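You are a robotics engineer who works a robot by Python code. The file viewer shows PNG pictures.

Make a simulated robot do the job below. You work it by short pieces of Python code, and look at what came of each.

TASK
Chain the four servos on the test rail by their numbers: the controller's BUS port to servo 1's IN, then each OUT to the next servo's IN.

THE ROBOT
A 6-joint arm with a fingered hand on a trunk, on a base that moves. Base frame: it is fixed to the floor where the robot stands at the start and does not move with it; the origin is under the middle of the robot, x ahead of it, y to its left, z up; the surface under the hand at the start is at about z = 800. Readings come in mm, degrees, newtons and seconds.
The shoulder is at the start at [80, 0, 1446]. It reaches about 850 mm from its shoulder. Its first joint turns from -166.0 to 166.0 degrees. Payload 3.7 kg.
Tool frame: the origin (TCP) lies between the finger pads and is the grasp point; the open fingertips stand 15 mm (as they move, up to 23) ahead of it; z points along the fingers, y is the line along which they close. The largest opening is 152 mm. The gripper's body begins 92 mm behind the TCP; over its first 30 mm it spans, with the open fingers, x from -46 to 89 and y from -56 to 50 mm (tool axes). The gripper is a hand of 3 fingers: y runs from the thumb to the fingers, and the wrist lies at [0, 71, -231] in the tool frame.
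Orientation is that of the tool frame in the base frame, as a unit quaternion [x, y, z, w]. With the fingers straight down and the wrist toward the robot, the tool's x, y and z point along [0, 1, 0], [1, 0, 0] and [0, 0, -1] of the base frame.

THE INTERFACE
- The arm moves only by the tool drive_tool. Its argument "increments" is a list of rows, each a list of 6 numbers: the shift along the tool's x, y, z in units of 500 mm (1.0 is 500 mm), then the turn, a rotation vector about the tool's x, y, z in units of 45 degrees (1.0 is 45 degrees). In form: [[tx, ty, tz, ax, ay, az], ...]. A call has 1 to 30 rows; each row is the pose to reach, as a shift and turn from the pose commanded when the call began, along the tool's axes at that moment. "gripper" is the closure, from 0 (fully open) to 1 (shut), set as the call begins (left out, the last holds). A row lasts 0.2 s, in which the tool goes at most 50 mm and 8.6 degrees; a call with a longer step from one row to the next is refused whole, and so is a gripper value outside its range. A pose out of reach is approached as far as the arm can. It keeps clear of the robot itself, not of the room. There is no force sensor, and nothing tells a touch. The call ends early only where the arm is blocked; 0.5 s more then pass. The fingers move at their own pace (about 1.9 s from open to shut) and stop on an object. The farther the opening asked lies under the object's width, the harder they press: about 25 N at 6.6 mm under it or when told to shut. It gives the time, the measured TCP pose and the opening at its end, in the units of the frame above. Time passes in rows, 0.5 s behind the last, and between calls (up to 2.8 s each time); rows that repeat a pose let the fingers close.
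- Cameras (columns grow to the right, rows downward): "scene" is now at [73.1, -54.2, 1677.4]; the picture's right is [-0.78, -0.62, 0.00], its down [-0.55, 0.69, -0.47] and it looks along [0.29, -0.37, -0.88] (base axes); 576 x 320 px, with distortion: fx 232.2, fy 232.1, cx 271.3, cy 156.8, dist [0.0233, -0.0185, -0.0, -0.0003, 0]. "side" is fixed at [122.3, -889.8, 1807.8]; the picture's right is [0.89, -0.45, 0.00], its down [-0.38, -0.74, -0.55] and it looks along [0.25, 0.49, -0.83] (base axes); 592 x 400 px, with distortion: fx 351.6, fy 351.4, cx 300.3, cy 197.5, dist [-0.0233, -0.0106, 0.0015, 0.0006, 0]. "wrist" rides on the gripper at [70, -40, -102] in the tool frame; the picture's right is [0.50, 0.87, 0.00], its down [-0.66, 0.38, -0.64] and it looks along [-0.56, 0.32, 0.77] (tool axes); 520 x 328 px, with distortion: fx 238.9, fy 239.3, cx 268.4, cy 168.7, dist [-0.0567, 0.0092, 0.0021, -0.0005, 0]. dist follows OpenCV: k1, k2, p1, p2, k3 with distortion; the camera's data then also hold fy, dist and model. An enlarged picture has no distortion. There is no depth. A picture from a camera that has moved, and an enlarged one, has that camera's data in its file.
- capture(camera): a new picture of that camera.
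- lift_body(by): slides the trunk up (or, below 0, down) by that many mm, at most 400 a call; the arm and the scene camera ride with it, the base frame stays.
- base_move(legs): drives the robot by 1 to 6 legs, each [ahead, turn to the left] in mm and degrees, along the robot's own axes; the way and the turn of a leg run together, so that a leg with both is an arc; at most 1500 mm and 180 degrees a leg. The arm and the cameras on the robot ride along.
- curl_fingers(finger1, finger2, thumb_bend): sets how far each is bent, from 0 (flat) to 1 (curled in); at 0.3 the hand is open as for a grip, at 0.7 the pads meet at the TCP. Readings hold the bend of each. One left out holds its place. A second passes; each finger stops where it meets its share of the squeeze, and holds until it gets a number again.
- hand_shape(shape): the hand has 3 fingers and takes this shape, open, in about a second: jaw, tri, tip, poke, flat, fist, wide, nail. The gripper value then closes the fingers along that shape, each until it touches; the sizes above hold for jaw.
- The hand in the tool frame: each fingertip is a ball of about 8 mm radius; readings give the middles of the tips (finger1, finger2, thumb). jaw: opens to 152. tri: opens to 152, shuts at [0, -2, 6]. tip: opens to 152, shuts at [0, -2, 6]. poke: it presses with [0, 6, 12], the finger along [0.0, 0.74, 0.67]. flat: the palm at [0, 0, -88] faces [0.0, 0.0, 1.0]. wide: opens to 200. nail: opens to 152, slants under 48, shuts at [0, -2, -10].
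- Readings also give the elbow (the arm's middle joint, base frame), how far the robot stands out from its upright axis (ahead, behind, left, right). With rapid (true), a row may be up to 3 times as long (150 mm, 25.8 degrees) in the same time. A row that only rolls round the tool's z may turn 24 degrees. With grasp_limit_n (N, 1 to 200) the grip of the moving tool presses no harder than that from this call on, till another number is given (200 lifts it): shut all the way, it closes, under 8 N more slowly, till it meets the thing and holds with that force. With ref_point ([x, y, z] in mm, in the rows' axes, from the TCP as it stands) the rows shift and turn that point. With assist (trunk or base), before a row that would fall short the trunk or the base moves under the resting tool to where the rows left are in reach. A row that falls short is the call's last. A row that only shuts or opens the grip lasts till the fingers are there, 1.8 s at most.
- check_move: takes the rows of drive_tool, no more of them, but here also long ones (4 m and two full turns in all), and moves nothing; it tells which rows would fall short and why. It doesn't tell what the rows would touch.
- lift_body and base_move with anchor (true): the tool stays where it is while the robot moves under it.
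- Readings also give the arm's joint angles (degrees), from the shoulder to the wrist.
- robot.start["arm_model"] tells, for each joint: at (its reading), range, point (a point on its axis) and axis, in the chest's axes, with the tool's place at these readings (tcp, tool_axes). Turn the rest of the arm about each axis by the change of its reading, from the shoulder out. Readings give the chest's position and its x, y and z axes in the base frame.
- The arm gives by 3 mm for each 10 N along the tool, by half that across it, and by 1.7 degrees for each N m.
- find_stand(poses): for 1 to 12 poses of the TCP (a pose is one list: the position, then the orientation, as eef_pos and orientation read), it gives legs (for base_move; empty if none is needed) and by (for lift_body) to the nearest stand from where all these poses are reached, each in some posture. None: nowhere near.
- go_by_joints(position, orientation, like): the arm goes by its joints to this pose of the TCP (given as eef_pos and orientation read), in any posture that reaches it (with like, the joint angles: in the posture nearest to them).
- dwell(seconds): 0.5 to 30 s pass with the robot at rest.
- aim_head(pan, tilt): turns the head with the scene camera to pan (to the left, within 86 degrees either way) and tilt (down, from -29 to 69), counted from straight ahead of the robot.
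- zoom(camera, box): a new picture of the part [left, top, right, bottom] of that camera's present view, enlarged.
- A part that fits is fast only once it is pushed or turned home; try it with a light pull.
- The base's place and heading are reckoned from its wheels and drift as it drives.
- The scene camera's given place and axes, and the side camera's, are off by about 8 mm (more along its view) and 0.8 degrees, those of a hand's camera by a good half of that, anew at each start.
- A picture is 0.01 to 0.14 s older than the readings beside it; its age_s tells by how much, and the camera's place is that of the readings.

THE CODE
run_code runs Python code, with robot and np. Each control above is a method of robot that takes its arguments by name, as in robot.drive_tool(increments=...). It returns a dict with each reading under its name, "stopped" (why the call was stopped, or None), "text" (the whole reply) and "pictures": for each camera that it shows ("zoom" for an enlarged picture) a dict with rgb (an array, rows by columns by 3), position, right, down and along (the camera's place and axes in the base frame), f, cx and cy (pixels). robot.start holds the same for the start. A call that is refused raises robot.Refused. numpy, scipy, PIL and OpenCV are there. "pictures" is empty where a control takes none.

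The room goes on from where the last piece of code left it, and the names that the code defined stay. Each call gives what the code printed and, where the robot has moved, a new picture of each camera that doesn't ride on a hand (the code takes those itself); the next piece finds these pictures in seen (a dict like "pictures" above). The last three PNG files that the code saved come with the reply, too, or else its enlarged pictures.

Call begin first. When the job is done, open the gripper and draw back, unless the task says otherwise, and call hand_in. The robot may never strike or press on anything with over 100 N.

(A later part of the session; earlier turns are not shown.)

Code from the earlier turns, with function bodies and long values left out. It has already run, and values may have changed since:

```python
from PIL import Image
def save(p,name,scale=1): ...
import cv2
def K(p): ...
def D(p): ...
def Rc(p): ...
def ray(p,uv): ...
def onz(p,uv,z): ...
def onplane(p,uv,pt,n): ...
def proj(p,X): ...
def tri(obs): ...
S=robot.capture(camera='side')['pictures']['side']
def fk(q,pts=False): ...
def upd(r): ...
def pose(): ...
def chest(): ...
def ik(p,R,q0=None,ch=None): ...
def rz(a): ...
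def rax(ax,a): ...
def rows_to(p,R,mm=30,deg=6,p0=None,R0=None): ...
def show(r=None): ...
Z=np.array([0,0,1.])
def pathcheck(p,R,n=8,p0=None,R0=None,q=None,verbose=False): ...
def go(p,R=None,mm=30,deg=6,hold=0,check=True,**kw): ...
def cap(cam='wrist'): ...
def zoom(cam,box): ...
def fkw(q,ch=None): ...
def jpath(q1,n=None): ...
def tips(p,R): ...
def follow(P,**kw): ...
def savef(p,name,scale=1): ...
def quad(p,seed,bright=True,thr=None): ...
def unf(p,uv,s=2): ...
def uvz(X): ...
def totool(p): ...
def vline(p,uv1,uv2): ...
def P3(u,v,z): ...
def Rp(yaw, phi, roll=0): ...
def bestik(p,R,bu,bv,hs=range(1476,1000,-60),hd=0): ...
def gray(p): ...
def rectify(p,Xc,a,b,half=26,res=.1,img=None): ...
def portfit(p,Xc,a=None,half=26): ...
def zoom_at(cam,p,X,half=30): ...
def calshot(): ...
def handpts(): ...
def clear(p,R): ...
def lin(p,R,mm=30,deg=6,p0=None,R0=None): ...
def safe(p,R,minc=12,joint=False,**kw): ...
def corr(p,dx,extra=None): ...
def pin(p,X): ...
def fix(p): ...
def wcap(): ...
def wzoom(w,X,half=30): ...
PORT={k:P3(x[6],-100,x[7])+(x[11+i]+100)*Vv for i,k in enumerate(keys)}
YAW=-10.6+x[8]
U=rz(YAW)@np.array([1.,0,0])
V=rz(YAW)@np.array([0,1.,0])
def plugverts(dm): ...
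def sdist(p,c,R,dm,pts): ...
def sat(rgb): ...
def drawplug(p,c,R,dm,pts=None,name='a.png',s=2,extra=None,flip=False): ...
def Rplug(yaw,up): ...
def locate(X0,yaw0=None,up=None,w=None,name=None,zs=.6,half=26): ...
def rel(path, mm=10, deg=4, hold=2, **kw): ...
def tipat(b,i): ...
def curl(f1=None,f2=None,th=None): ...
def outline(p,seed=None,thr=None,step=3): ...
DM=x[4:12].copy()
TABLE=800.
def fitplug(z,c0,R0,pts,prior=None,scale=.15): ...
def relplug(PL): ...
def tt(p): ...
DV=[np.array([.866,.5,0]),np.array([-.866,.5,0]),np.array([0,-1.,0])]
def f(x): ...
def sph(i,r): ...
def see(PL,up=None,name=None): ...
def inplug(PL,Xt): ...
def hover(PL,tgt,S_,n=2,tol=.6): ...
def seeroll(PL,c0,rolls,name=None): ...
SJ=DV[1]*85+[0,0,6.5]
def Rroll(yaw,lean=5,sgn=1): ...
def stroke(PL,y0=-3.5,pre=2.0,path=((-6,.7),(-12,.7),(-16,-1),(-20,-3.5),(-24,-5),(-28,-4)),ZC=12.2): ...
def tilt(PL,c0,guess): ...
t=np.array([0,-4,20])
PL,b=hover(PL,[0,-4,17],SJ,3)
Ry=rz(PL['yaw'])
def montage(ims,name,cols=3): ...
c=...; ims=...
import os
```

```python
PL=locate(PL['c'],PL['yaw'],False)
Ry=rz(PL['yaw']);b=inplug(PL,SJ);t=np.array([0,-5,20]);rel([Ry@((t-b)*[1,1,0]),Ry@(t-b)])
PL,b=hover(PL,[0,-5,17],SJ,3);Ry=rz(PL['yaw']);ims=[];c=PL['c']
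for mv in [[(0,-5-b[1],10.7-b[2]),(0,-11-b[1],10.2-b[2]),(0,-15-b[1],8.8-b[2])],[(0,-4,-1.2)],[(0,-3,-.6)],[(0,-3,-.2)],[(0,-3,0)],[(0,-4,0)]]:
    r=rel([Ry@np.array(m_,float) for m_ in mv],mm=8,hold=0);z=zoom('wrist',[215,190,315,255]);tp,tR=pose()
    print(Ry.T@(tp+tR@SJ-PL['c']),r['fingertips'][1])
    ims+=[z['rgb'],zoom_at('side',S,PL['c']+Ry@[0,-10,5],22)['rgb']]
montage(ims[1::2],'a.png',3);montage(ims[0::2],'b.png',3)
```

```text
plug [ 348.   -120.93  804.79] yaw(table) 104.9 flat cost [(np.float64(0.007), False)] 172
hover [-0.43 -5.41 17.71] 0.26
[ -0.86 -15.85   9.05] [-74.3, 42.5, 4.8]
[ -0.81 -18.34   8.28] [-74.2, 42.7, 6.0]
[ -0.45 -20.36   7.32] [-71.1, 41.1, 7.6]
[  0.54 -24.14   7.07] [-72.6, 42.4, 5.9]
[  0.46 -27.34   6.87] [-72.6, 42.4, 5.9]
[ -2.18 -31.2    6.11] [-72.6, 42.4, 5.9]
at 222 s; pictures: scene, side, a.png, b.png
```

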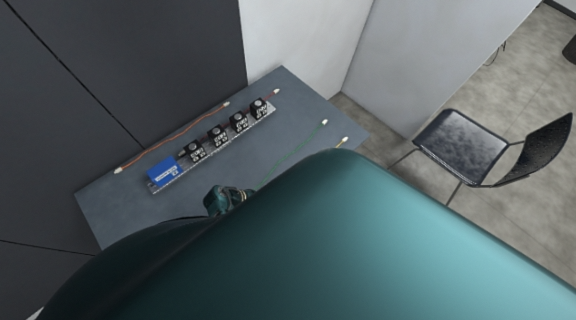

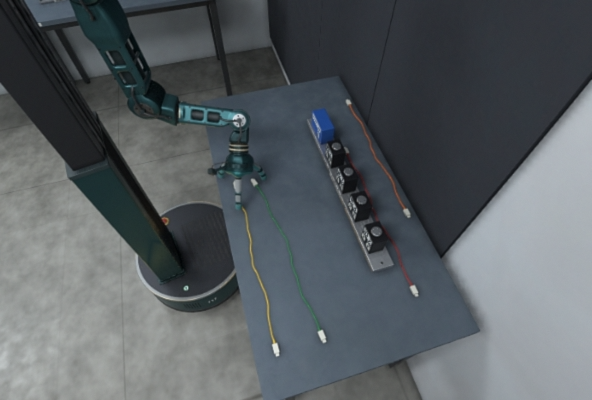

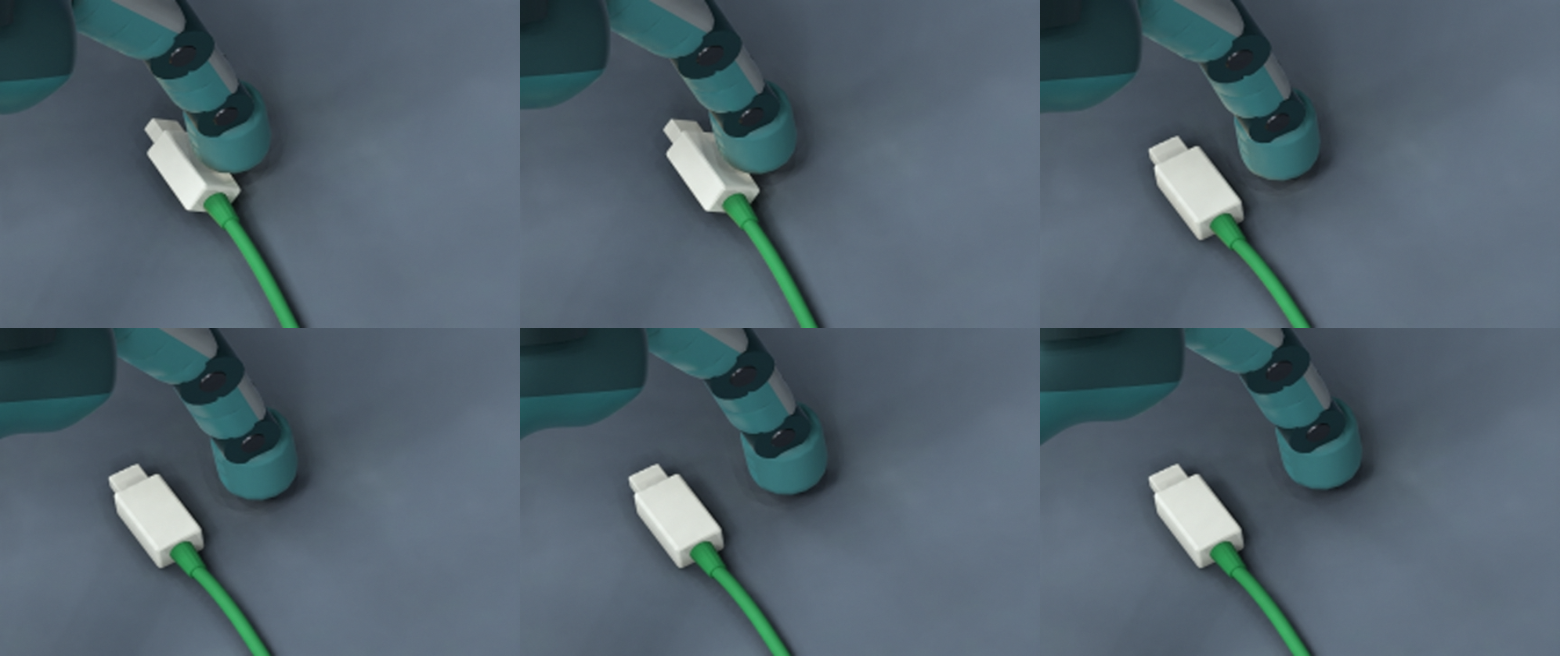

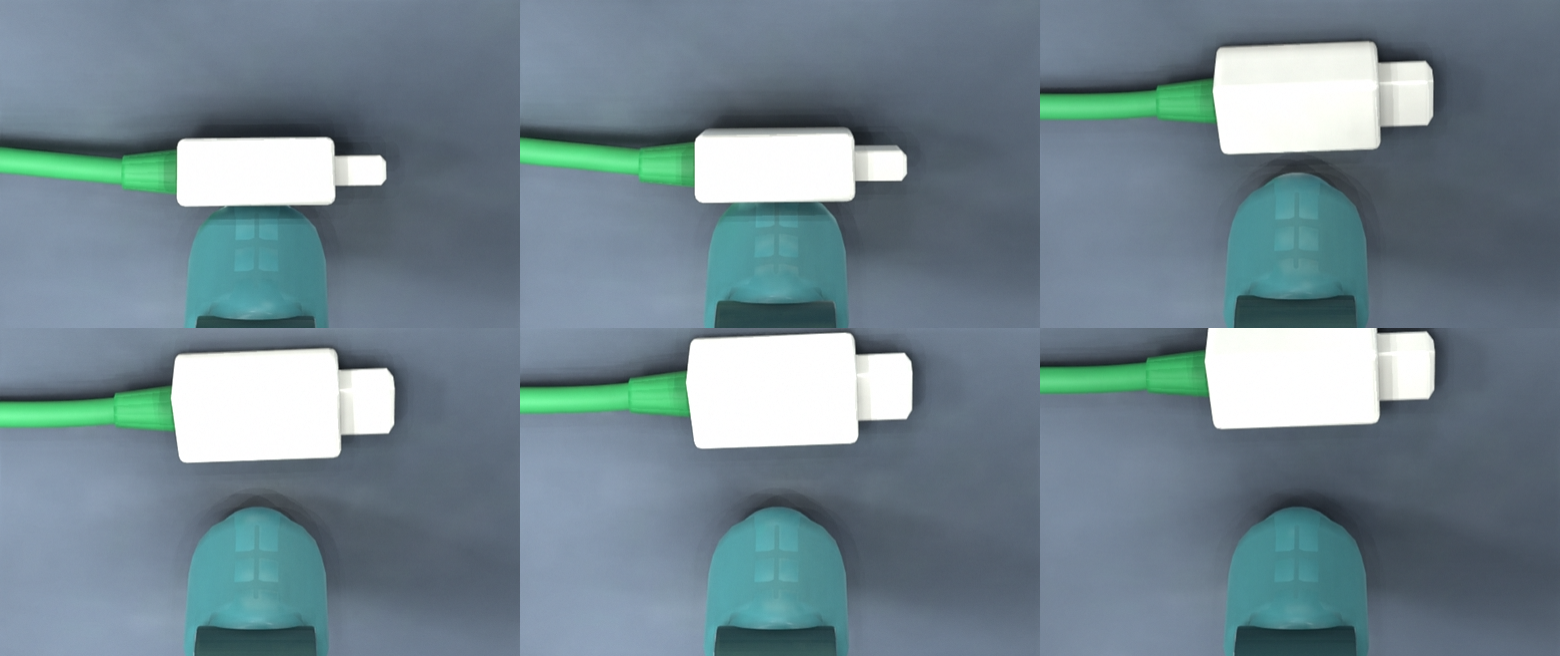

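```python
def flick(PL,y0=-5,z0=10.7,y1=-11,z1=9.4,y2=-55):
    Ry=rz(PL['yaw']);b=inplug(PL,SJ);t=np.array([0,y0,20]);up=Z*max(0,20-b[2])
    rel([up,Ry@((t-b)*[1,1,0])+up,Ry@(t-b)],mm=20)
    PL,b=hover(PL,[0,y0,17],SJ,3);Ry=rz(PL['yaw']);b[0]=0
    pts=[(y0,13.5),(y0,z0),((y0+y1)/2,(z0+z1)/2+.2),(y1,z1),(y2,z1),(y2,z1),(y2+15,25)]
    r=rel([Ry@(np.array([0,a,c])-b) for a,c in pts],mm=49,hold=1)
    P2=locate(PL['c']+Ry@[0,-8,0],PL['yaw'],name='a.png');print('shift',Ry.T@(P2['c']-PL['c']));return P2
rel([Z*14]);PL=locate(PL['c']+Ry@[0,4,0],PL['yaw'],False);PL=flick(PL)
save(zoom_at('side',S,PL['c'],22),'b.png',1)
```

```text
plug [ 341.76 -121.26  803.89] yaw(table) 106.7 flat cost [(np.float64(0.01), False)] 172
hover [ 0.14 -5.13 17.4 ] 0.38
plug [ 376.16 -111.68  804.56] yaw(table) 98.4 flat cost [(np.float64(0.298), False), (np.float64(0.408), True)] 114
shift [ -0.48 -36.33  -0.17]
at 227 s; pictures: scene, side, a.png, b.png
```

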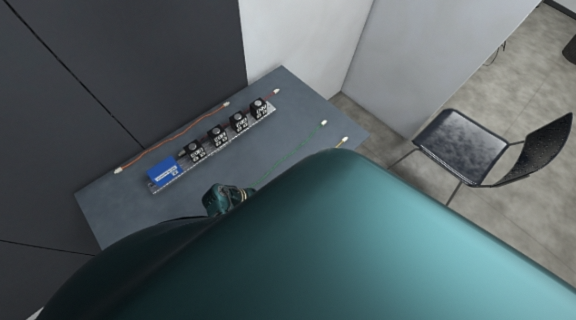

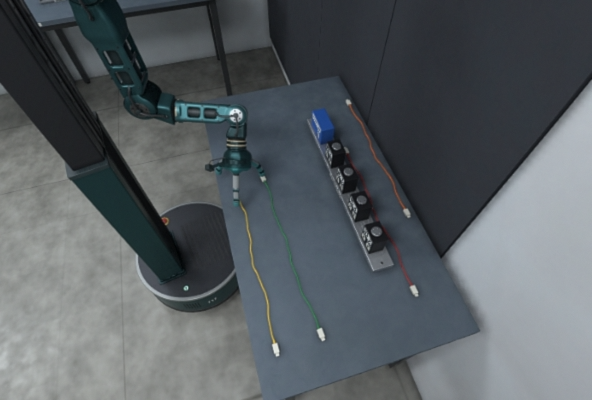

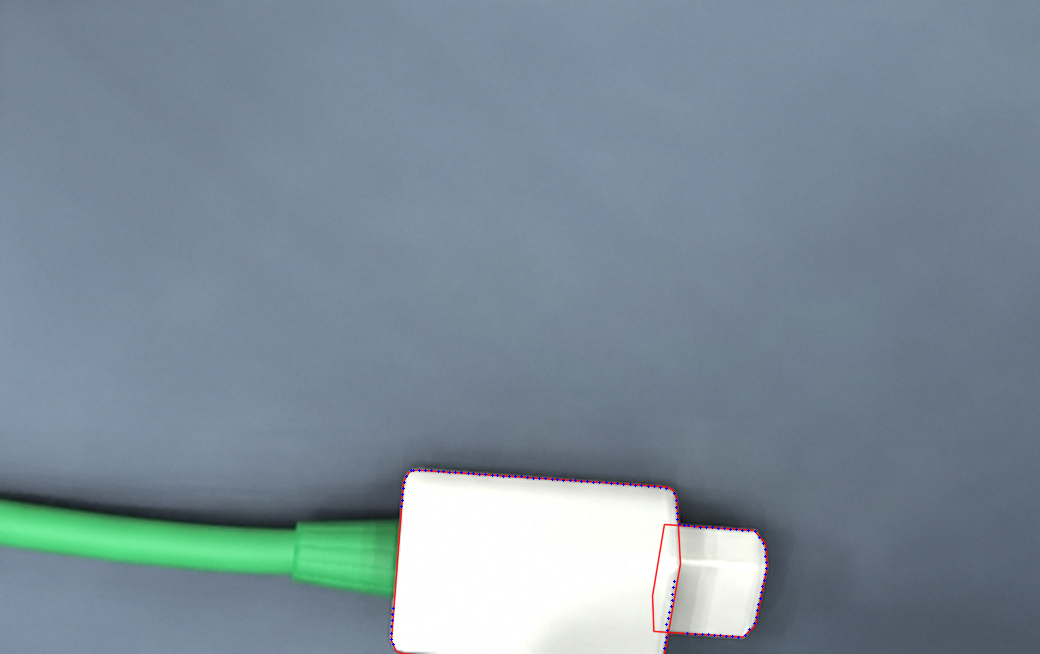

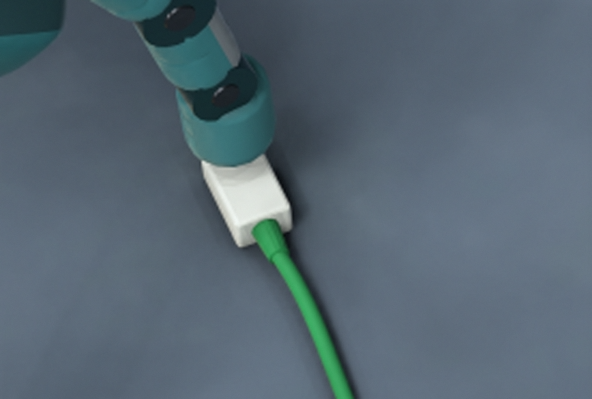

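```python
rel([Z*6+Ry@[0,-15,0]]);PL=locate(PL['c'],PL['yaw'],False);Ry=rz(PL['yaw'])
for le in (0,20,40):
    R=Rroll(PL['yaw'],le);print(ik(PL['c']+Z*12-R@SJ,R))
R=Rroll(PL['yaw'],0);safe(PL['c']+Ry@[0,-1,24]-R@SJ,R,minc=3)
PL,b=hover(PL,[0,-1,17],SJ,3);Ry=rz(PL['yaw']);ims=[]
def sjmove(steps,cur,S_=None,nose=None,hold=0):
    # steps: (y,z,lean) of the finger point in the plug's frame; cur: the same for now
    S_=SJ if S_ is None else S_;R0=pose()[1];path=[]
    for y,z_,le in steps:
        dR=rax(Ry[:,0],le-cur[2]);path.append((Ry@np.array([0,y-cur[0],z_-cur[1]])-(dR@R0@S_-R0@S_),dR))
    return rel(path,mm=8,deg=3,hold=hold)
cur=(b[1],b[2],0)
for st in [[(-1,10.5,0),(-5.5,11,12)],[(-9.5,11,24)],[(-13.5,10.4,36)],[(-16.5,9.8,36)],[(-19.5,9,36)],[(-22.5,8.4,36)]]:
    r=sjmove(st,cur);cur=st[-1];z=zoom('wrist',[215,190,315,255]);tp,tR=pose()
    print(Ry.T@(tp+tR@SJ-PL['c']),r['fingertips'][1],r['stopped'])
    ims+=[z['rgb'],zoom_at('side',S,PL['c']+Ry@[0,-10,5],22)['rgb']]
montage(ims[1::2],'a.png',3);montage(ims[0::2],'b.png',3)
```

```text
plug [ 376.6  -112.41  804.44] yaw(table) 98.0 flat cost [(np.float64(0.007), False)] 170
(array([ 26.8 ,  -5.93,   0.  ,  85.99, -39.95, -85.76, -79.65]), 4.795101271397837e-13)
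(array([  20.66,    7.63,    0.  ,   70.86,  -46.64, -103.19,  -85.98]), 3.5223617408053446e-13)
(array([  17.05,   30.87,    0.  ,   26.25,  -49.27, -105.78,  -80.51]), 2.0526967560200793e-11)
hover [ 0.3  -1.13 16.73] 0.45
[ 0.7  -5.54 11.58] [-72.6, 42.0, 7.2] None
[  0.9  -11.05  11.65] [-72.3, 41.1, 5.5] None
[  0.11 -14.02  12.07] [-73.8, 43.0, 6.8] None
[  1.07 -19.29  11.17] [-73.0, 42.1, 7.6] None
[  0.02 -21.92   9.64] [-72.5, 42.2, 5.7] None
[  0.82 -23.43   7.91] [-72.5, 42.2, 5.7] None
at 237 s; pictures: scene, side, a.png, b.png
```

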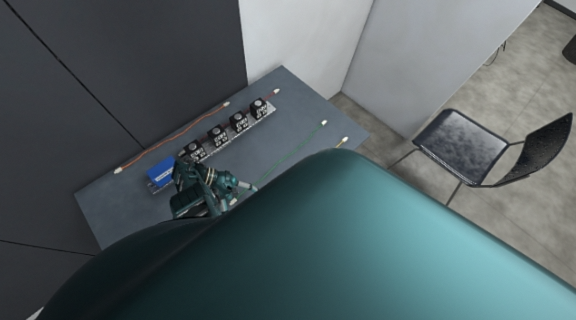

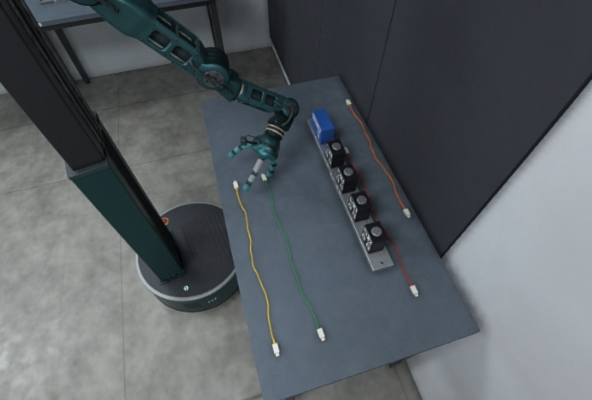

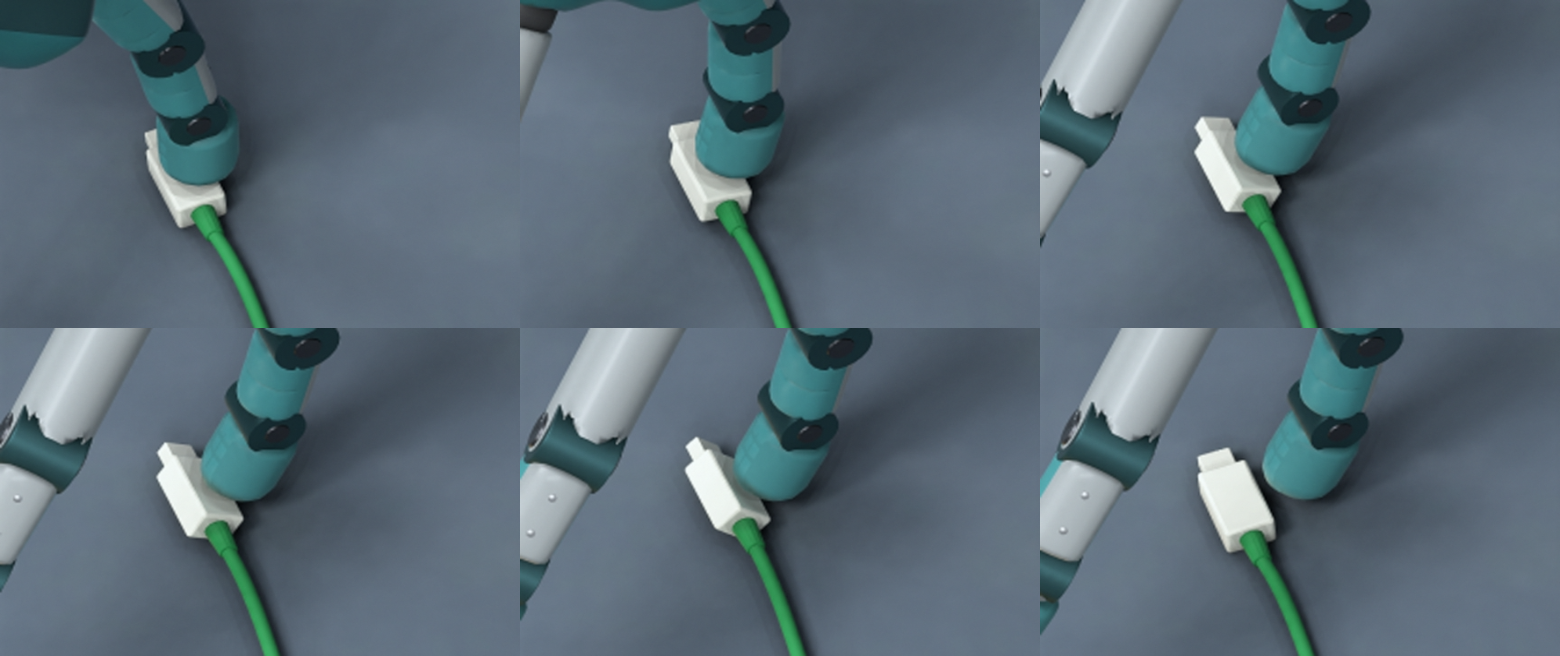

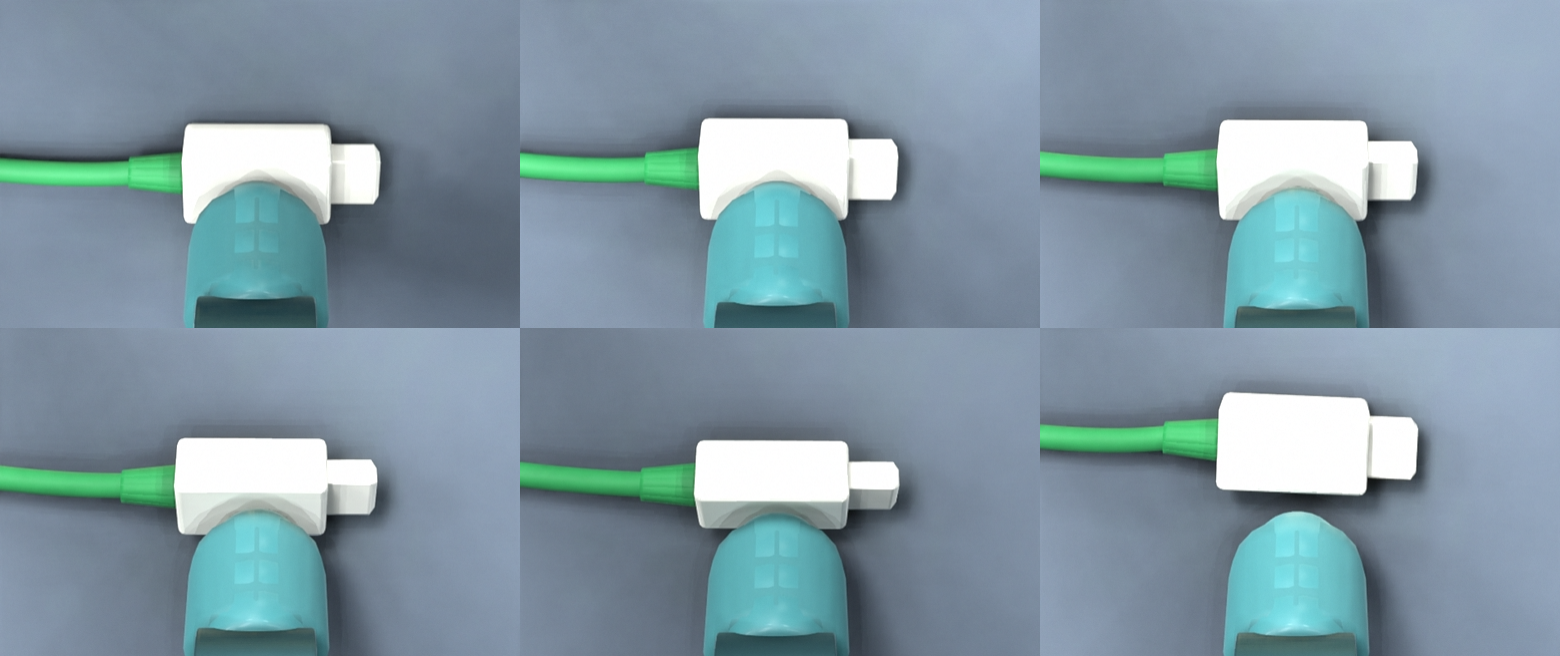

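```python
rel([Z*16]);PL=locate(PL['c']+Ry@[0,-4,0],PL['yaw'],False);Ry=rz(PL['yaw'])
R=Rroll(PL['yaw'],0);safe(PL['c']+Ry@[0,0,26]-R@SJ,R,minc=3,joint=False)
PL,b=hover(PL,[0,0,17],SJ,3);Ry=rz(PL['yaw']);ims=[];c=PL['c'];G2=onz(S,(320,334),805)
g2ims=[zoom_at('side',S,G2,22)['rgb']]
cur=(b[1],b[2],0)
def piv_of(c,R): return Ry.T@(c+R@[0,-5.9,-3.75]-PL['c'])
for st in [[(0,10.5,0),(-4.2,11,12),(-8,11,24),(-12,10.5,38)],[(-14.5,10,38)],[(-16,9.6,38)],[(-17.2,9.3,38)],[(-18.4,9,38)],[(-19.6,8.7,38)]]:
    r=sjmove(st,cur);cur=st[-1];res,z=tilt(PL,c,[5,35,55,80]);c=res[0][2];tp,tR=z['tool'];f_=tp+tR@SJ
    print(Ry.T@(f_-PL['c']),r['fingertips'][1],'tilt',round(res[0][1]),round(float(res[0][0]),2),'pivot',piv_of(c,res[0][3]),'in plug',res[0][3].T@(f_-c))
    ims+=[zoom_at('side',S,PL['c']+Ry@[0,-10,5],22)['rgb']]
g2ims.append(zoom_at('side',S,G2,22)['rgb'])
montage(ims,'a.png',3);montage(g2ims,'b.png',2)
```

```text
plug [ 380.48 -111.27  805.45] yaw(table) 95.6 flat cost [(np.float64(0.01), False)] 171
hover [-0.05  0.18 17.35] 0.57
[  0.21 -12.4   11.73] [-71.6, 41.2, 6.7] tilt 2 0.58 pivot [ 0.16 -8.46 -2.5 ] in plug [ 0.2  -9.29 10.61]
[ -0.44 -11.94  11.95] [-72.4, 42.2, 5.7] tilt 15 0.71 pivot [-0.53 -7.41 -2.32] in plug [ 0.31 -6.58 11.2 ]
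[  0.52 -13.57  12.79] [-75.3, 42.9, 5.1] tilt 21 0.71 pivot [-0.22 -8.53 -1.8 ] in plug [ 0.89 -5.32 11.67]
[  1.6  -12.62  13.19] [-73.4, 41.8, 6.0] tilt 1 0.02 pivot [-0.62 -7.28 -2.13] in plug [  2.28 -11.05  11.63]
[  1.5  -12.65  13.23] [-73.4, 41.8, 6.0] tilt 0 0.22 pivot [-0.64 -7.36 -2.06] in plug [  2.17 -11.24  11.52]
[  1.51 -12.66  13.28] [-73.4, 41.8, 6.0] tilt 0 0.25 pivot [-0.67 -7.38 -2.09] in plug [  2.17 -11.24  11.6 ]
at 249 s; pictures: scene, side, a.png, b.png
```

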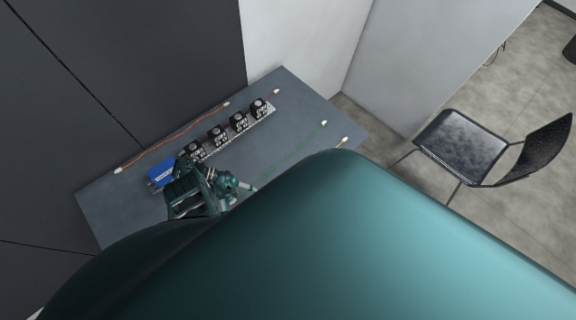

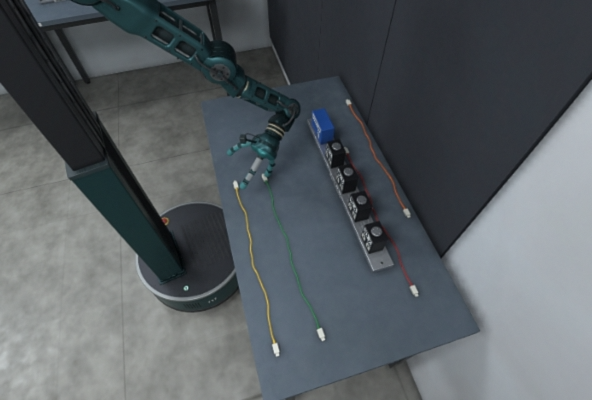

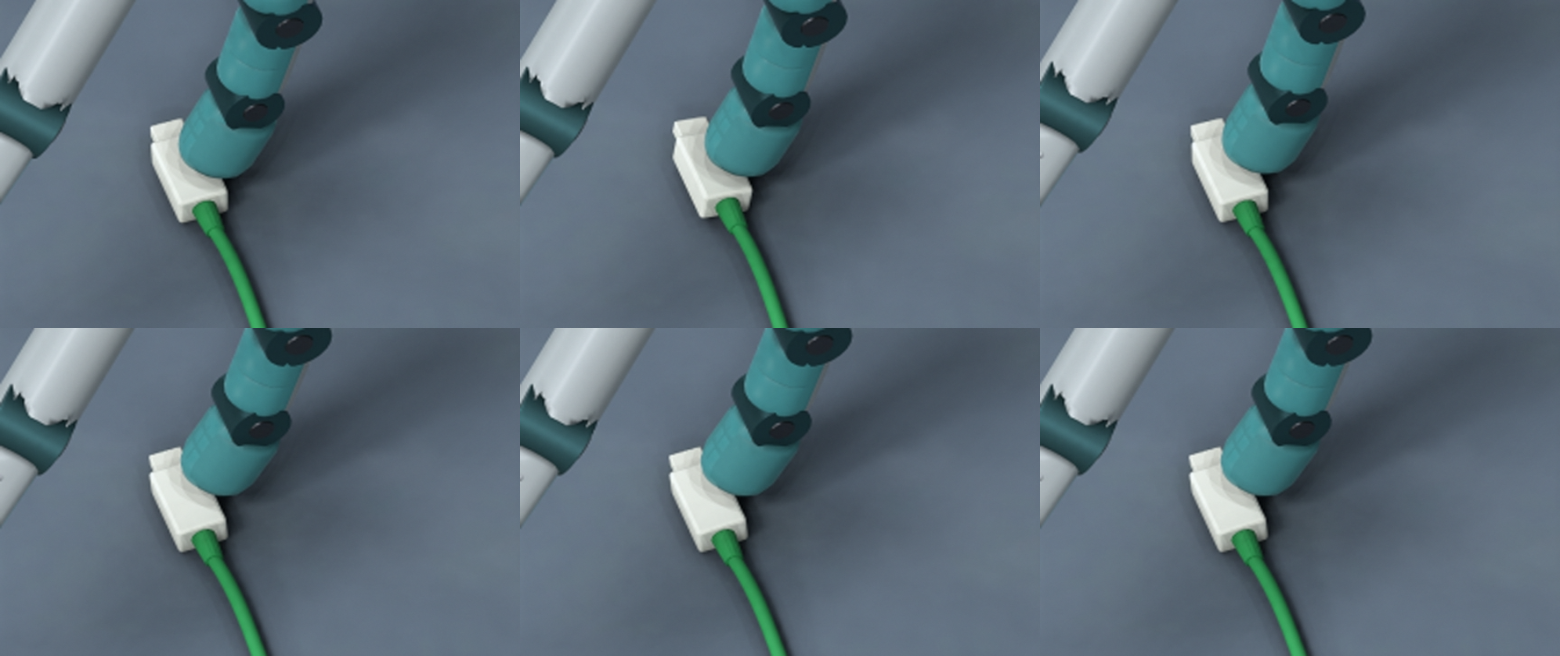

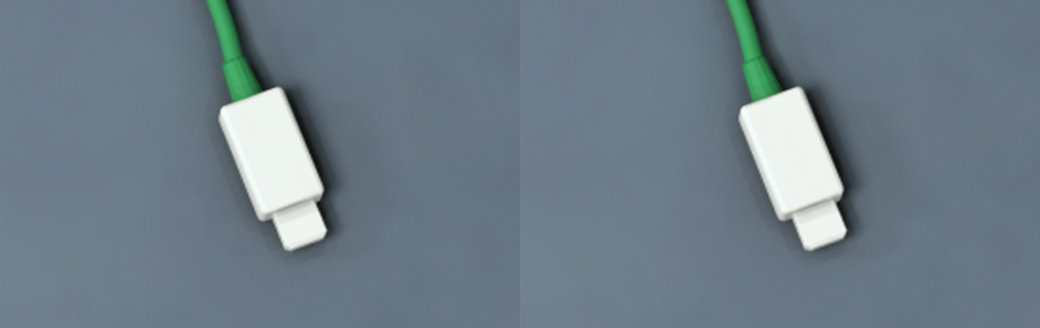

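```python
rel([Z*10+Ry@[0,10,0]]);safe(PL['c']+Z*55,Rp(PL['yaw']-YAW,25))
curl(.55,.55,.55);curl(.55,.55,.55);curl(th=1.0);curl(th=1.0);r=curl(.61,.61);print(r['fingertips'],r['bend'])
PL=locate(PL['c'],PL['yaw'],False);Ry=rz(PL['yaw'])
PIN=np.array([0,9.3,7.5])   # middle between the two tips when they hold the plug
R=Rp(PL['yaw']-YAW,25);safe(PL['c']+Ry@[-2,0,22]-R@PIN,R,minc=3)
PL,b=hover(PL,[-2,0,13],PIN,3);P2=see(PL,name='a.png')
for dz in [3,1,1,1,1,1]:
    r=rel([-Z*dz],hold=1);P2=see(PL);print(dz,inplug(P2,PIN),round(P2['cost'],2),r['fingertips'][:2])
P2=see(PL,name='b.png')
```

```text
Traceback (most recent call last):
  File "code50", line 1, in <module>
    rel([Z*10+Ry@[0,10,0]]);safe(PL['c']+Z*55,Rp(PL['yaw']-YAW,25))
                            ~~~~^^^^^^^^^^^^^^^^^^^^^^^^^^^^^^^^^^^
  File "code17", line 27, in safe
    if c.min()<minc: raise Exception(f'clearance {c} joint={not ok}')
                     ^^^^^^^^^^^^^^^^^^^^^^^^^^^^^^^^^^^^^^^^^^^^^^^^
Exception: clearance [  8.59 157.85 299.49] joint=False
at 250 s; pictures: scene, side
```

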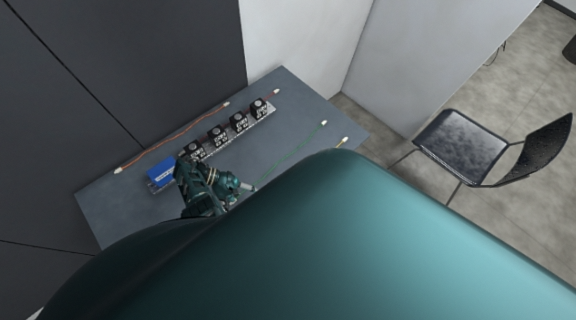

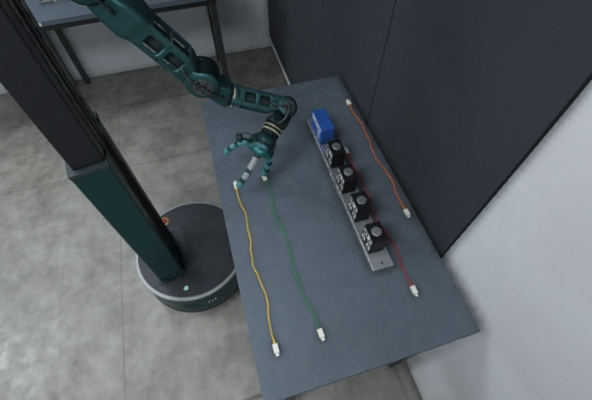

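```python
safe(PL['c']+Z*85,Rp(PL['yaw']-YAW,25))
def pinchshape(b=.61):
    curl(.55,.55,.55);curl(.55,.55,.55);curl(th=1.0);curl(th=1.0);r=curl(b,b);print(r['fingertips'],r['bend'])
pinchshape()
PL=locate(PL['c'],PL['yaw'],False);Ry=rz(PL['yaw'])
PIN=np.array([0,9.3,7.5])   # middle between the two tips when they hold the plug
R=Rp(PL['yaw']-YAW,25);safe(PL['c']+Ry@[-2,0,22]-R@PIN,R,minc=3)
PL,b=hover(PL,[-2,0,13],PIN,3);P2=see(PL,name='a.png')
for dz in [3,1,1,1,1,1]:
    r=rel([-Z*dz],hold=1);P2=see(PL);print(dz,inplug(P2,PIN),round(P2['cost'],2),r['fingertips'][:2])
P2=see(PL,name='b.png')
```

```text
[[21.9, 13.4, 6.1], [-22.5, 13.6, 6.1], [-0.6, 30.0, -40.3]] [0.61, 0.61, 1.0]
plug [ 381.21 -111.6   805.66] yaw(table) 95.5 flat cost [(np.float64(0.02), False)] 153
hover [-1.22 -0.08 14.18] 0.02
3 [-1.99 -0.83 11.05] 0.07 [[21.9, 13.4, 6.1], [-22.5, 13.6, 6.1]]
1 [-1.53 -1.81 10.03] 0.11 [[21.9, 13.4, 6.1], [-22.5, 13.6, 6.1]]
1 [-0.77 -1.84  9.39] 0.08 [[21.9, 13.4, 6.1], [-22.5, 13.6, 6.1]]
1 [-0.97 -1.97  8.42] 0.11 [[21.9, 13.4, 6.1], [-22.5, 13.6, 6.1]]
1 [-0.32 -1.27  7.29] 0.02 [[21.9, 13.4, 6.1], [-22.5, 13.6, 6.1]]
1 [-0.3  -1.3   6.11] 0.02 [[21.9, 13.4, 6.1], [-22.5, 13.6, 6.1]]
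at 264 s; pictures: scene, side, a.png, b.png
```

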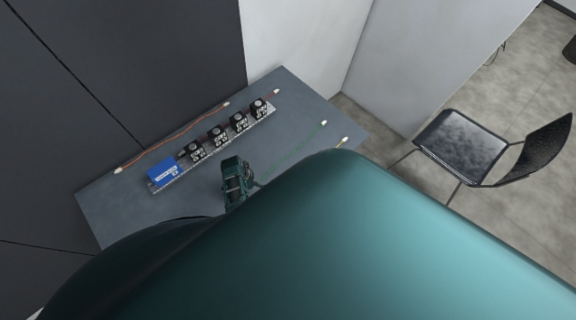

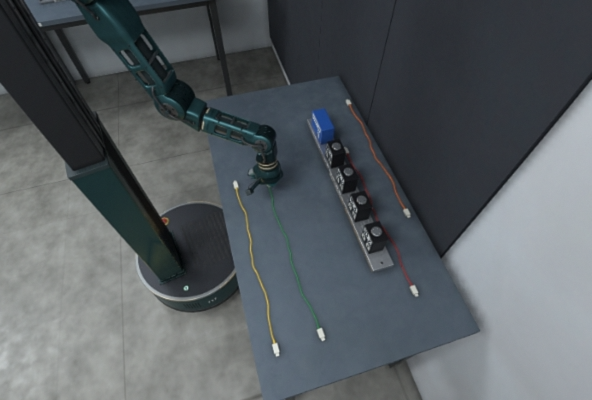

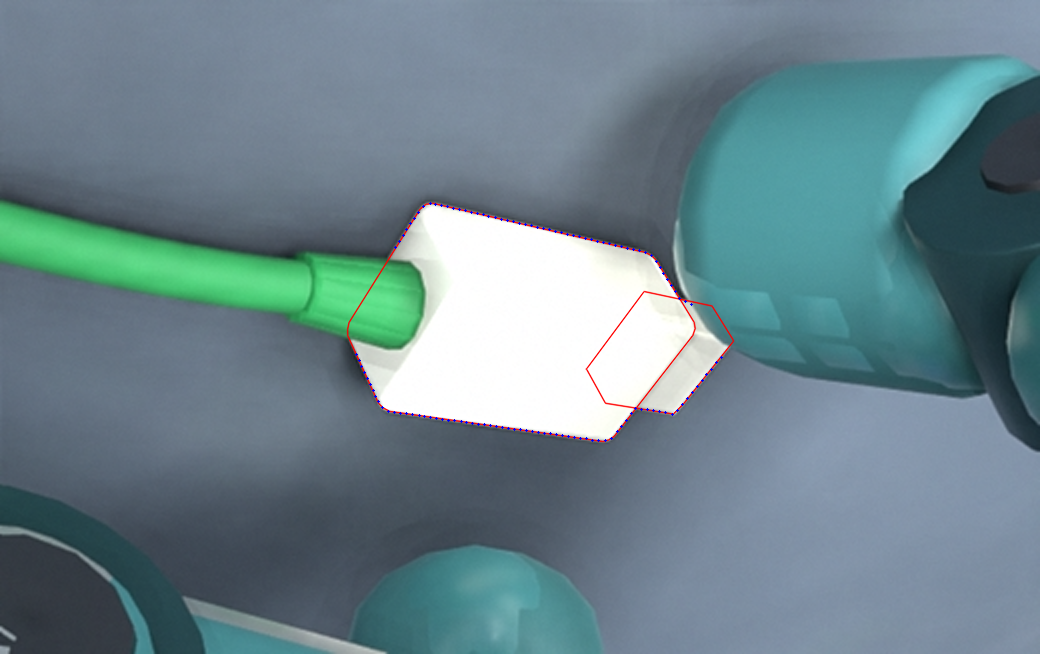

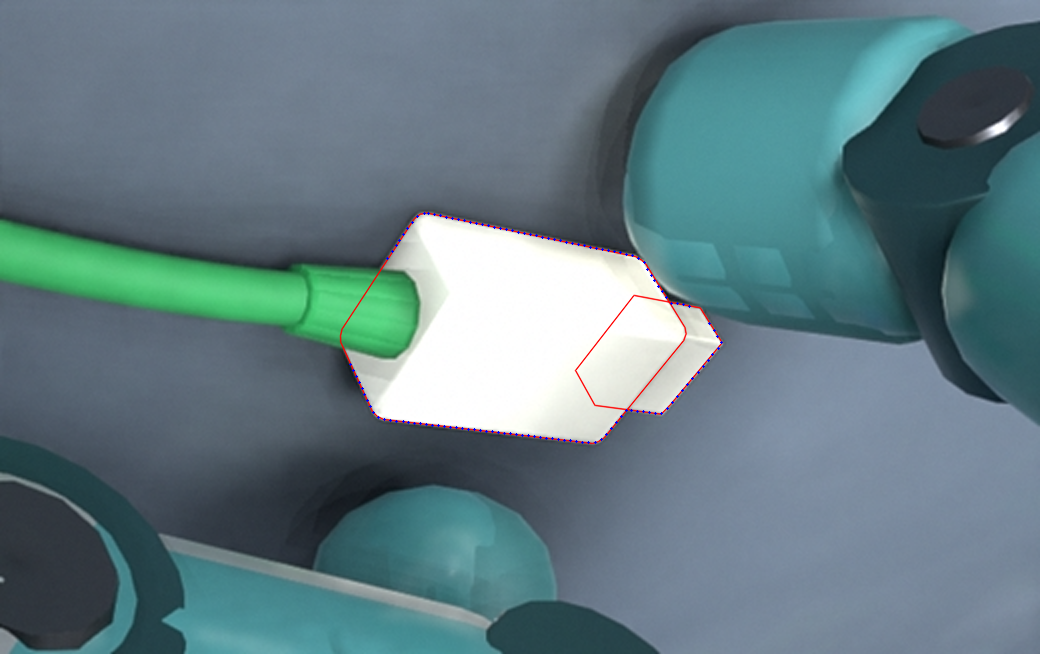

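```python
rel([Ry@[0,1.3,0]])
r=curl(.72,.72);print(r['fingertips'],r['bend'],r['opening']);ims=[zoom('wrist',[215,115,335,190])['rgb']]
r=upd(robot.dwell(seconds=1));print(r['fingertips'],r['bend'],r['opening'])
r=rel([Z*10],mm=3);print(r['fingertips'],r['bend']);ims.append(zoom('wrist',[215,115,335,190])['rgb'])
montage(ims,'a.png',2)
```

```text
[[12.5, 7.6, 8.1], [-13.0, 7.2, 8.1], [-0.6, 30.0, -40.3]] [0.66, 0.66, 1.0] 38.9
[[12.5, 7.6, 8.1], [-13.0, 7.2, 8.1], [-0.6, 30.0, -40.3]] [0.66, 0.66, 1.0] 39.4
[[12.5, 7.6, 8.1], [-11.8, 7.3, 7.7], [-0.6, 30.0, -40.3]] [0.66, 0.66, 1.0]
at 268 s; pictures: scene, side, a.png
```

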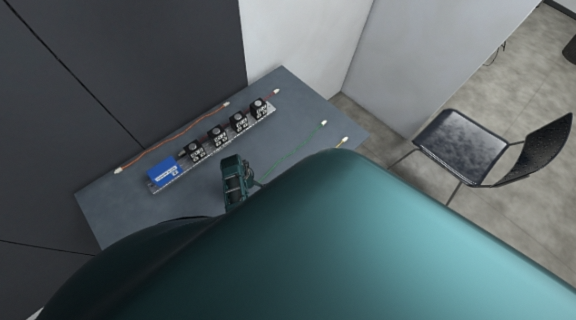

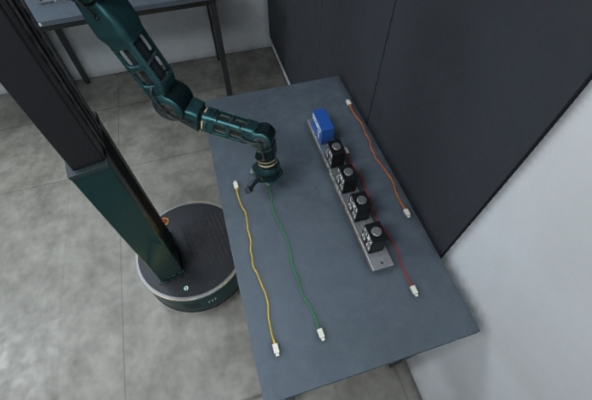

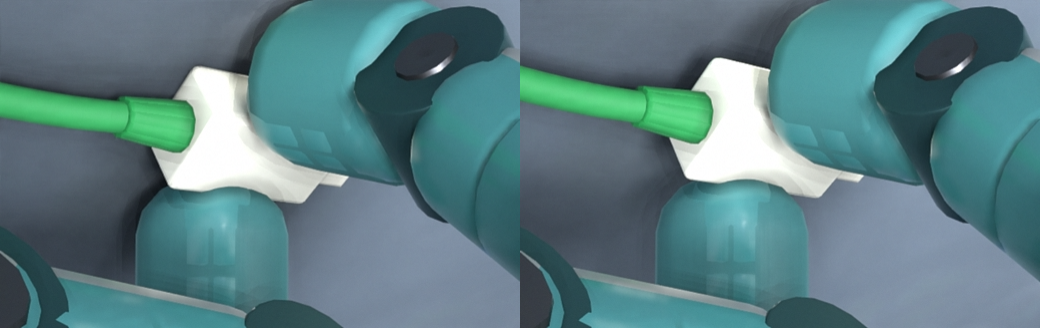

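```python
r=rel([Z*25],mm=5);print(r['fingertips']);save(zoom('wrist',[215,115,335,190]),'a.png',2)
p,R=pose();X=p+R@PIN
c,Rch=chest()
for h in (1475,1400,1320,1250):
    q=None;out=[]
    for ro in (0,20,40,60,80):
        R=Rp(PL['yaw']-YAW,25,ro);q,e=ik(X-R@PIN,R,q,(np.r_[c[:2],h],Rch));out.append(round(e))
    print(h,out,q)
for ph in (25,40):
  for h in (1475,1400,1320,1250):
    q=[0,20,0,70,0,-80,0];out=[]
    for ro in (0,20,40,60,78):
        R=Rp(0,ph,ro);q,e=ik(PORT['bus']-U*20-R@PIN,R,q,(np.r_[c[:2],h],Rch));out.append(round(e))
    print('bus',ph,h,out,q,clear(PORT['bus']-U*20-R@PIN,R))
```

```text
[[12.5, 7.6, 8.1], [-11.8, 7.3, 7.7], [-0.6, 30.0, -40.3]]
1475 [0, 0, 35, 86, 139] [  24.2    41.08    0.     13.49  -37.13  -96.48 -107.8 ]
1400 [0, 0, 4, 55, 107] [  24.11   45.27    0.     13.49  -39.   -106.47 -113.65]
1320 [0, 9, 8, 25, 75] [  24.22   50.63    0.     11.29  -41.91 -115.   -119.85]
1250 [28, 60, 45, 2, 55] [  24.4    58.67    0.      2.    -43.27 -115.   -123.46]
bus 25 1475 [5, 18, 46, 83, 119] [ 36.34  36.41   0.    13.49  50.06 -87.57 -41.31] [  0.09   8.94 219.94]
bus 25 1400 [0, 0, 13, 49, 84] [ 37.61  40.7    0.    13.5   51.56 -97.59 -40.75] [  0.09   8.94 219.94]
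bus 25 1320 [18, 13, 0, 17, 50] [  38.28   45.77    0.     13.5    53.67 -107.93  -38.81] [  0.09   8.94 219.94]
bus 25 1250 [63, 59, 36, 6, 24] [  38.33   52.02    0.     10.31   55.44 -115.    -37.58] [  0.09   8.94 219.94]
bus 40 1475 [0, 0, 24, 61, 96] [ 36.63  32.83   0.    13.5   60.03 -81.16 -42.44] [ -0.53  10.99 221.99]
bus 40 1400 [0, 0, 0, 23, 58] [ 38.31  36.88   0.    13.5   60.94 -91.16 -42.18] [ -0.53  10.99 221.99]
bus 40 1320 [0, 0, 0, 0, 21] [  39.28   41.89    0.     13.5    62.28 -101.54  -40.41] [ -0.53  10.99 221.99]
bus 40 1250 [22, 19, 10, 1, 0] [  39.5    37.07    0.     36.2    68.37 -113.65  -24.47] [ -0.53  10.99 221.99]
at 269 s; pictures: scene, side, a.png
```

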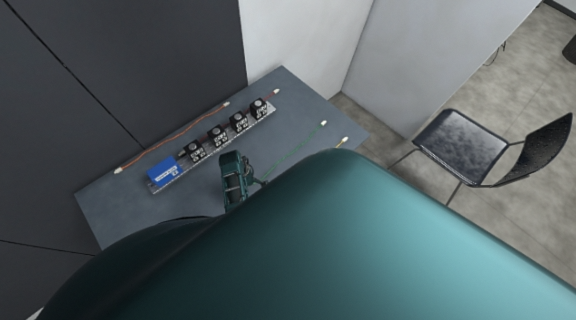

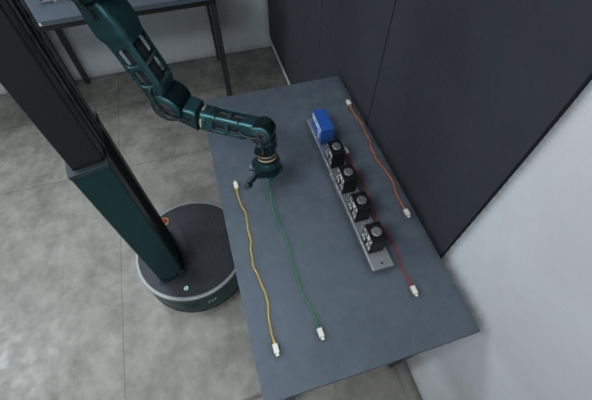

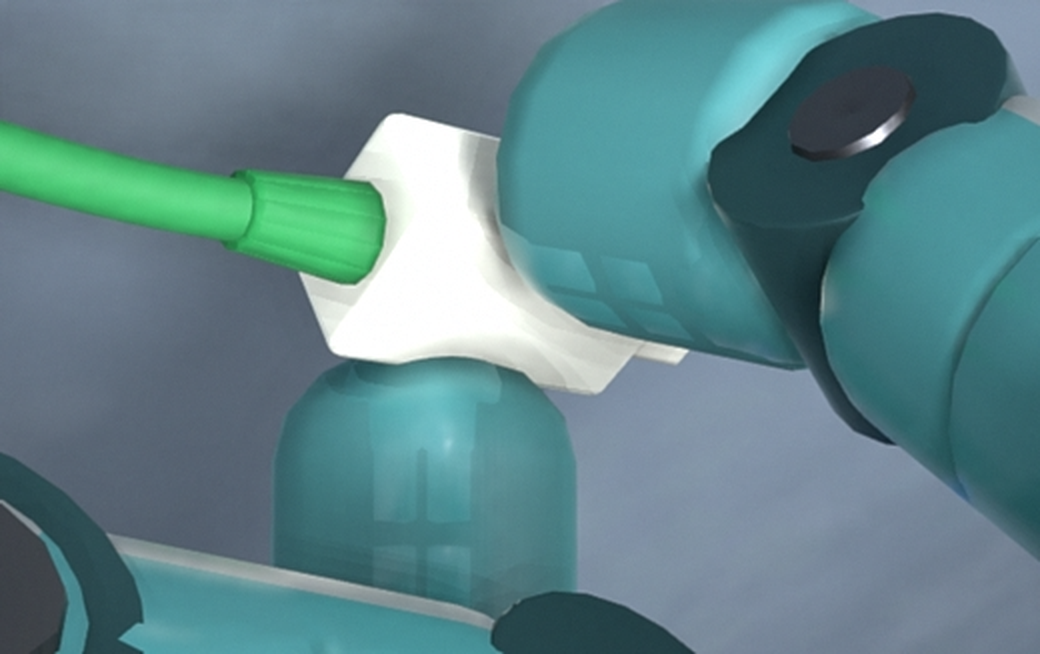

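```python
p,R=pose();X=p+R@PIN;X[2]=905;X=X-V*15;yw=PL['yaw']-YAW
def pinpath(X,R,n=None,S_=None,mm=20,deg=5):
    S_=PIN if S_ is None else S_;p0,R0=pose()
    return [(a-B@S_,B) for a,B in lin(np.array(X,float),R,mm,deg,p0+R0@S_,R0)]
def pinmove(X,R=None,minc=3,S_=None,mm=20,deg=5,**kw):
    R=pose()[1] if R is None else R;P=pinpath(X,R,S_=S_,mm=mm,deg=deg);q=None
    for a,B in P:
        q,e=ik(a,B,q)
        if e>.5: raise Exception(f'unreachable {e:.1f} {q}')
    if q[3]<19: print('arm nearly stretched',q)
    c=np.min([clear(a,B) for a,B in P],0)
    if c.min()<minc: raise Exception(f'clearance {c}')
    return follow(P,**kw)
pinmove(X);ims=[zoom_at('side',S,G2,35)['rgb']]
for ro in (-40,-60,-80):
    pinmove(X,Rp(yw,25,ro));upd(robot.dwell(seconds=1));ims.append(zoom_at('side',S,G2,35)['rgb'])
show();montage(ims,'a.png',2);save(wcap(),'b.png',2)
```

```text
Traceback (most recent call last):
  File "code54", line 16, in <module>
    pinmove(X,Rp(yw,25,ro));upd(robot.dwell(seconds=1));ims.append(zoom_at('side',S,G2,35)['rgb'])
    ~~~~~~~^^^^^^^^^^^^^^^^
  File "code54", line 9, in pinmove
    if e>.5: raise Exception(f'unreachable {e:.1f} {q}')
             ^^^^^^^^^^^^^^^^^^^^^^^^^^^^^^^^^^^^^^^^^^^
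Exception: unreachable 9.2 [  70.37   -8.48    0.     87.99   52.56  -49.21 -172.  ]
at 274 s; pictures: scene, side, 727_zoom.png, 730_zoom.png
```

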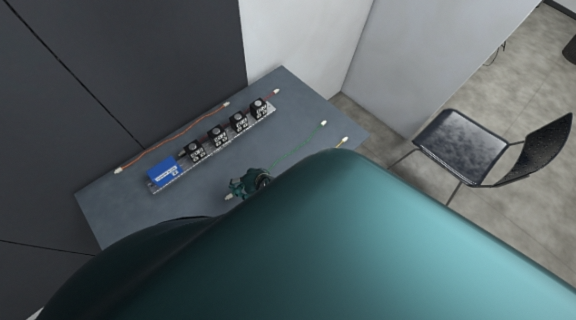

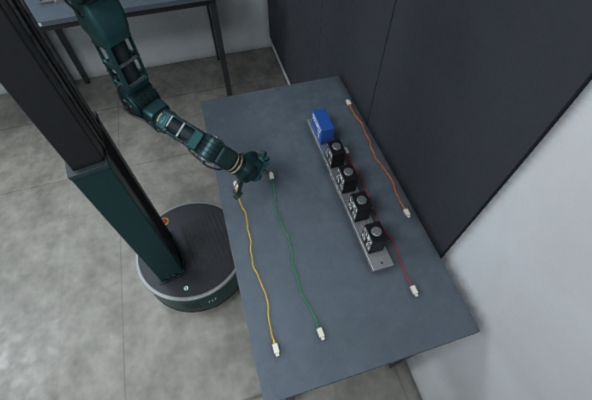

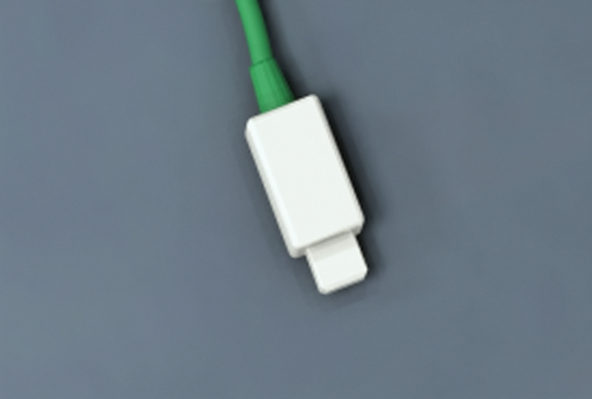

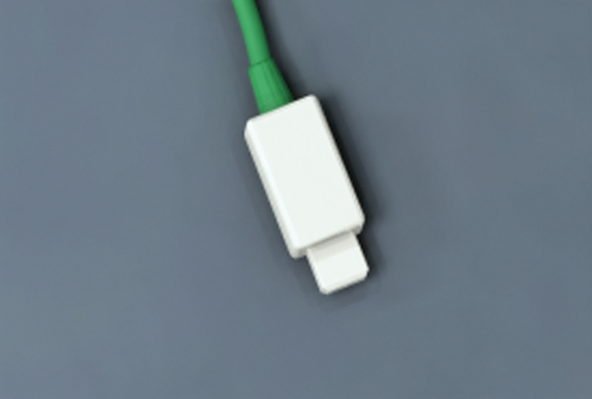

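```python
wt=tt(wcap())
for n,(k,dj) in dict(t08=((363,334),(494,302)),t10=((411,358),(575,405)),t07=((322,317),(462,285)),t055=((172,287),(350,241)),t03=((106,286),(158,160))).items():
    print(n,onplane(wt,np.array(k)/2,[10,0,0],np.array([1.,0,0]))[1:],onplane(wt,np.array(dj)/2,[10,0,0],np.array([1.,0,0]))[1:])
print('flat f1',[ (lambda X:(X@DV[0],X[2]))(onplane(wt,np.array(k)/2,np.array([.5,-.866,0])*10,np.array([.5,-.866,0]))) for k in [(682,339),(612,259)]])
```

```text
t08 [-36.45 -38.13] [-13.68 -13.55]
t10 [-27.69 -39.25] [  6.14 -34.76]
t07 [-43.42 -37.97] [-21.55 -12.71]
t055 [-63.33 -43.67] [-45.73 -15.  ]
t03 [-69.48 -47.79] [-80.59 -16.47]
flat f1 [(np.float64(36.478002228085245), np.float64(-39.13193242972327)), (np.float64(28.09006047946221), np.float64(-7.020170256912394))]
at 274 s; pictures: none, as the robot has not moved
```

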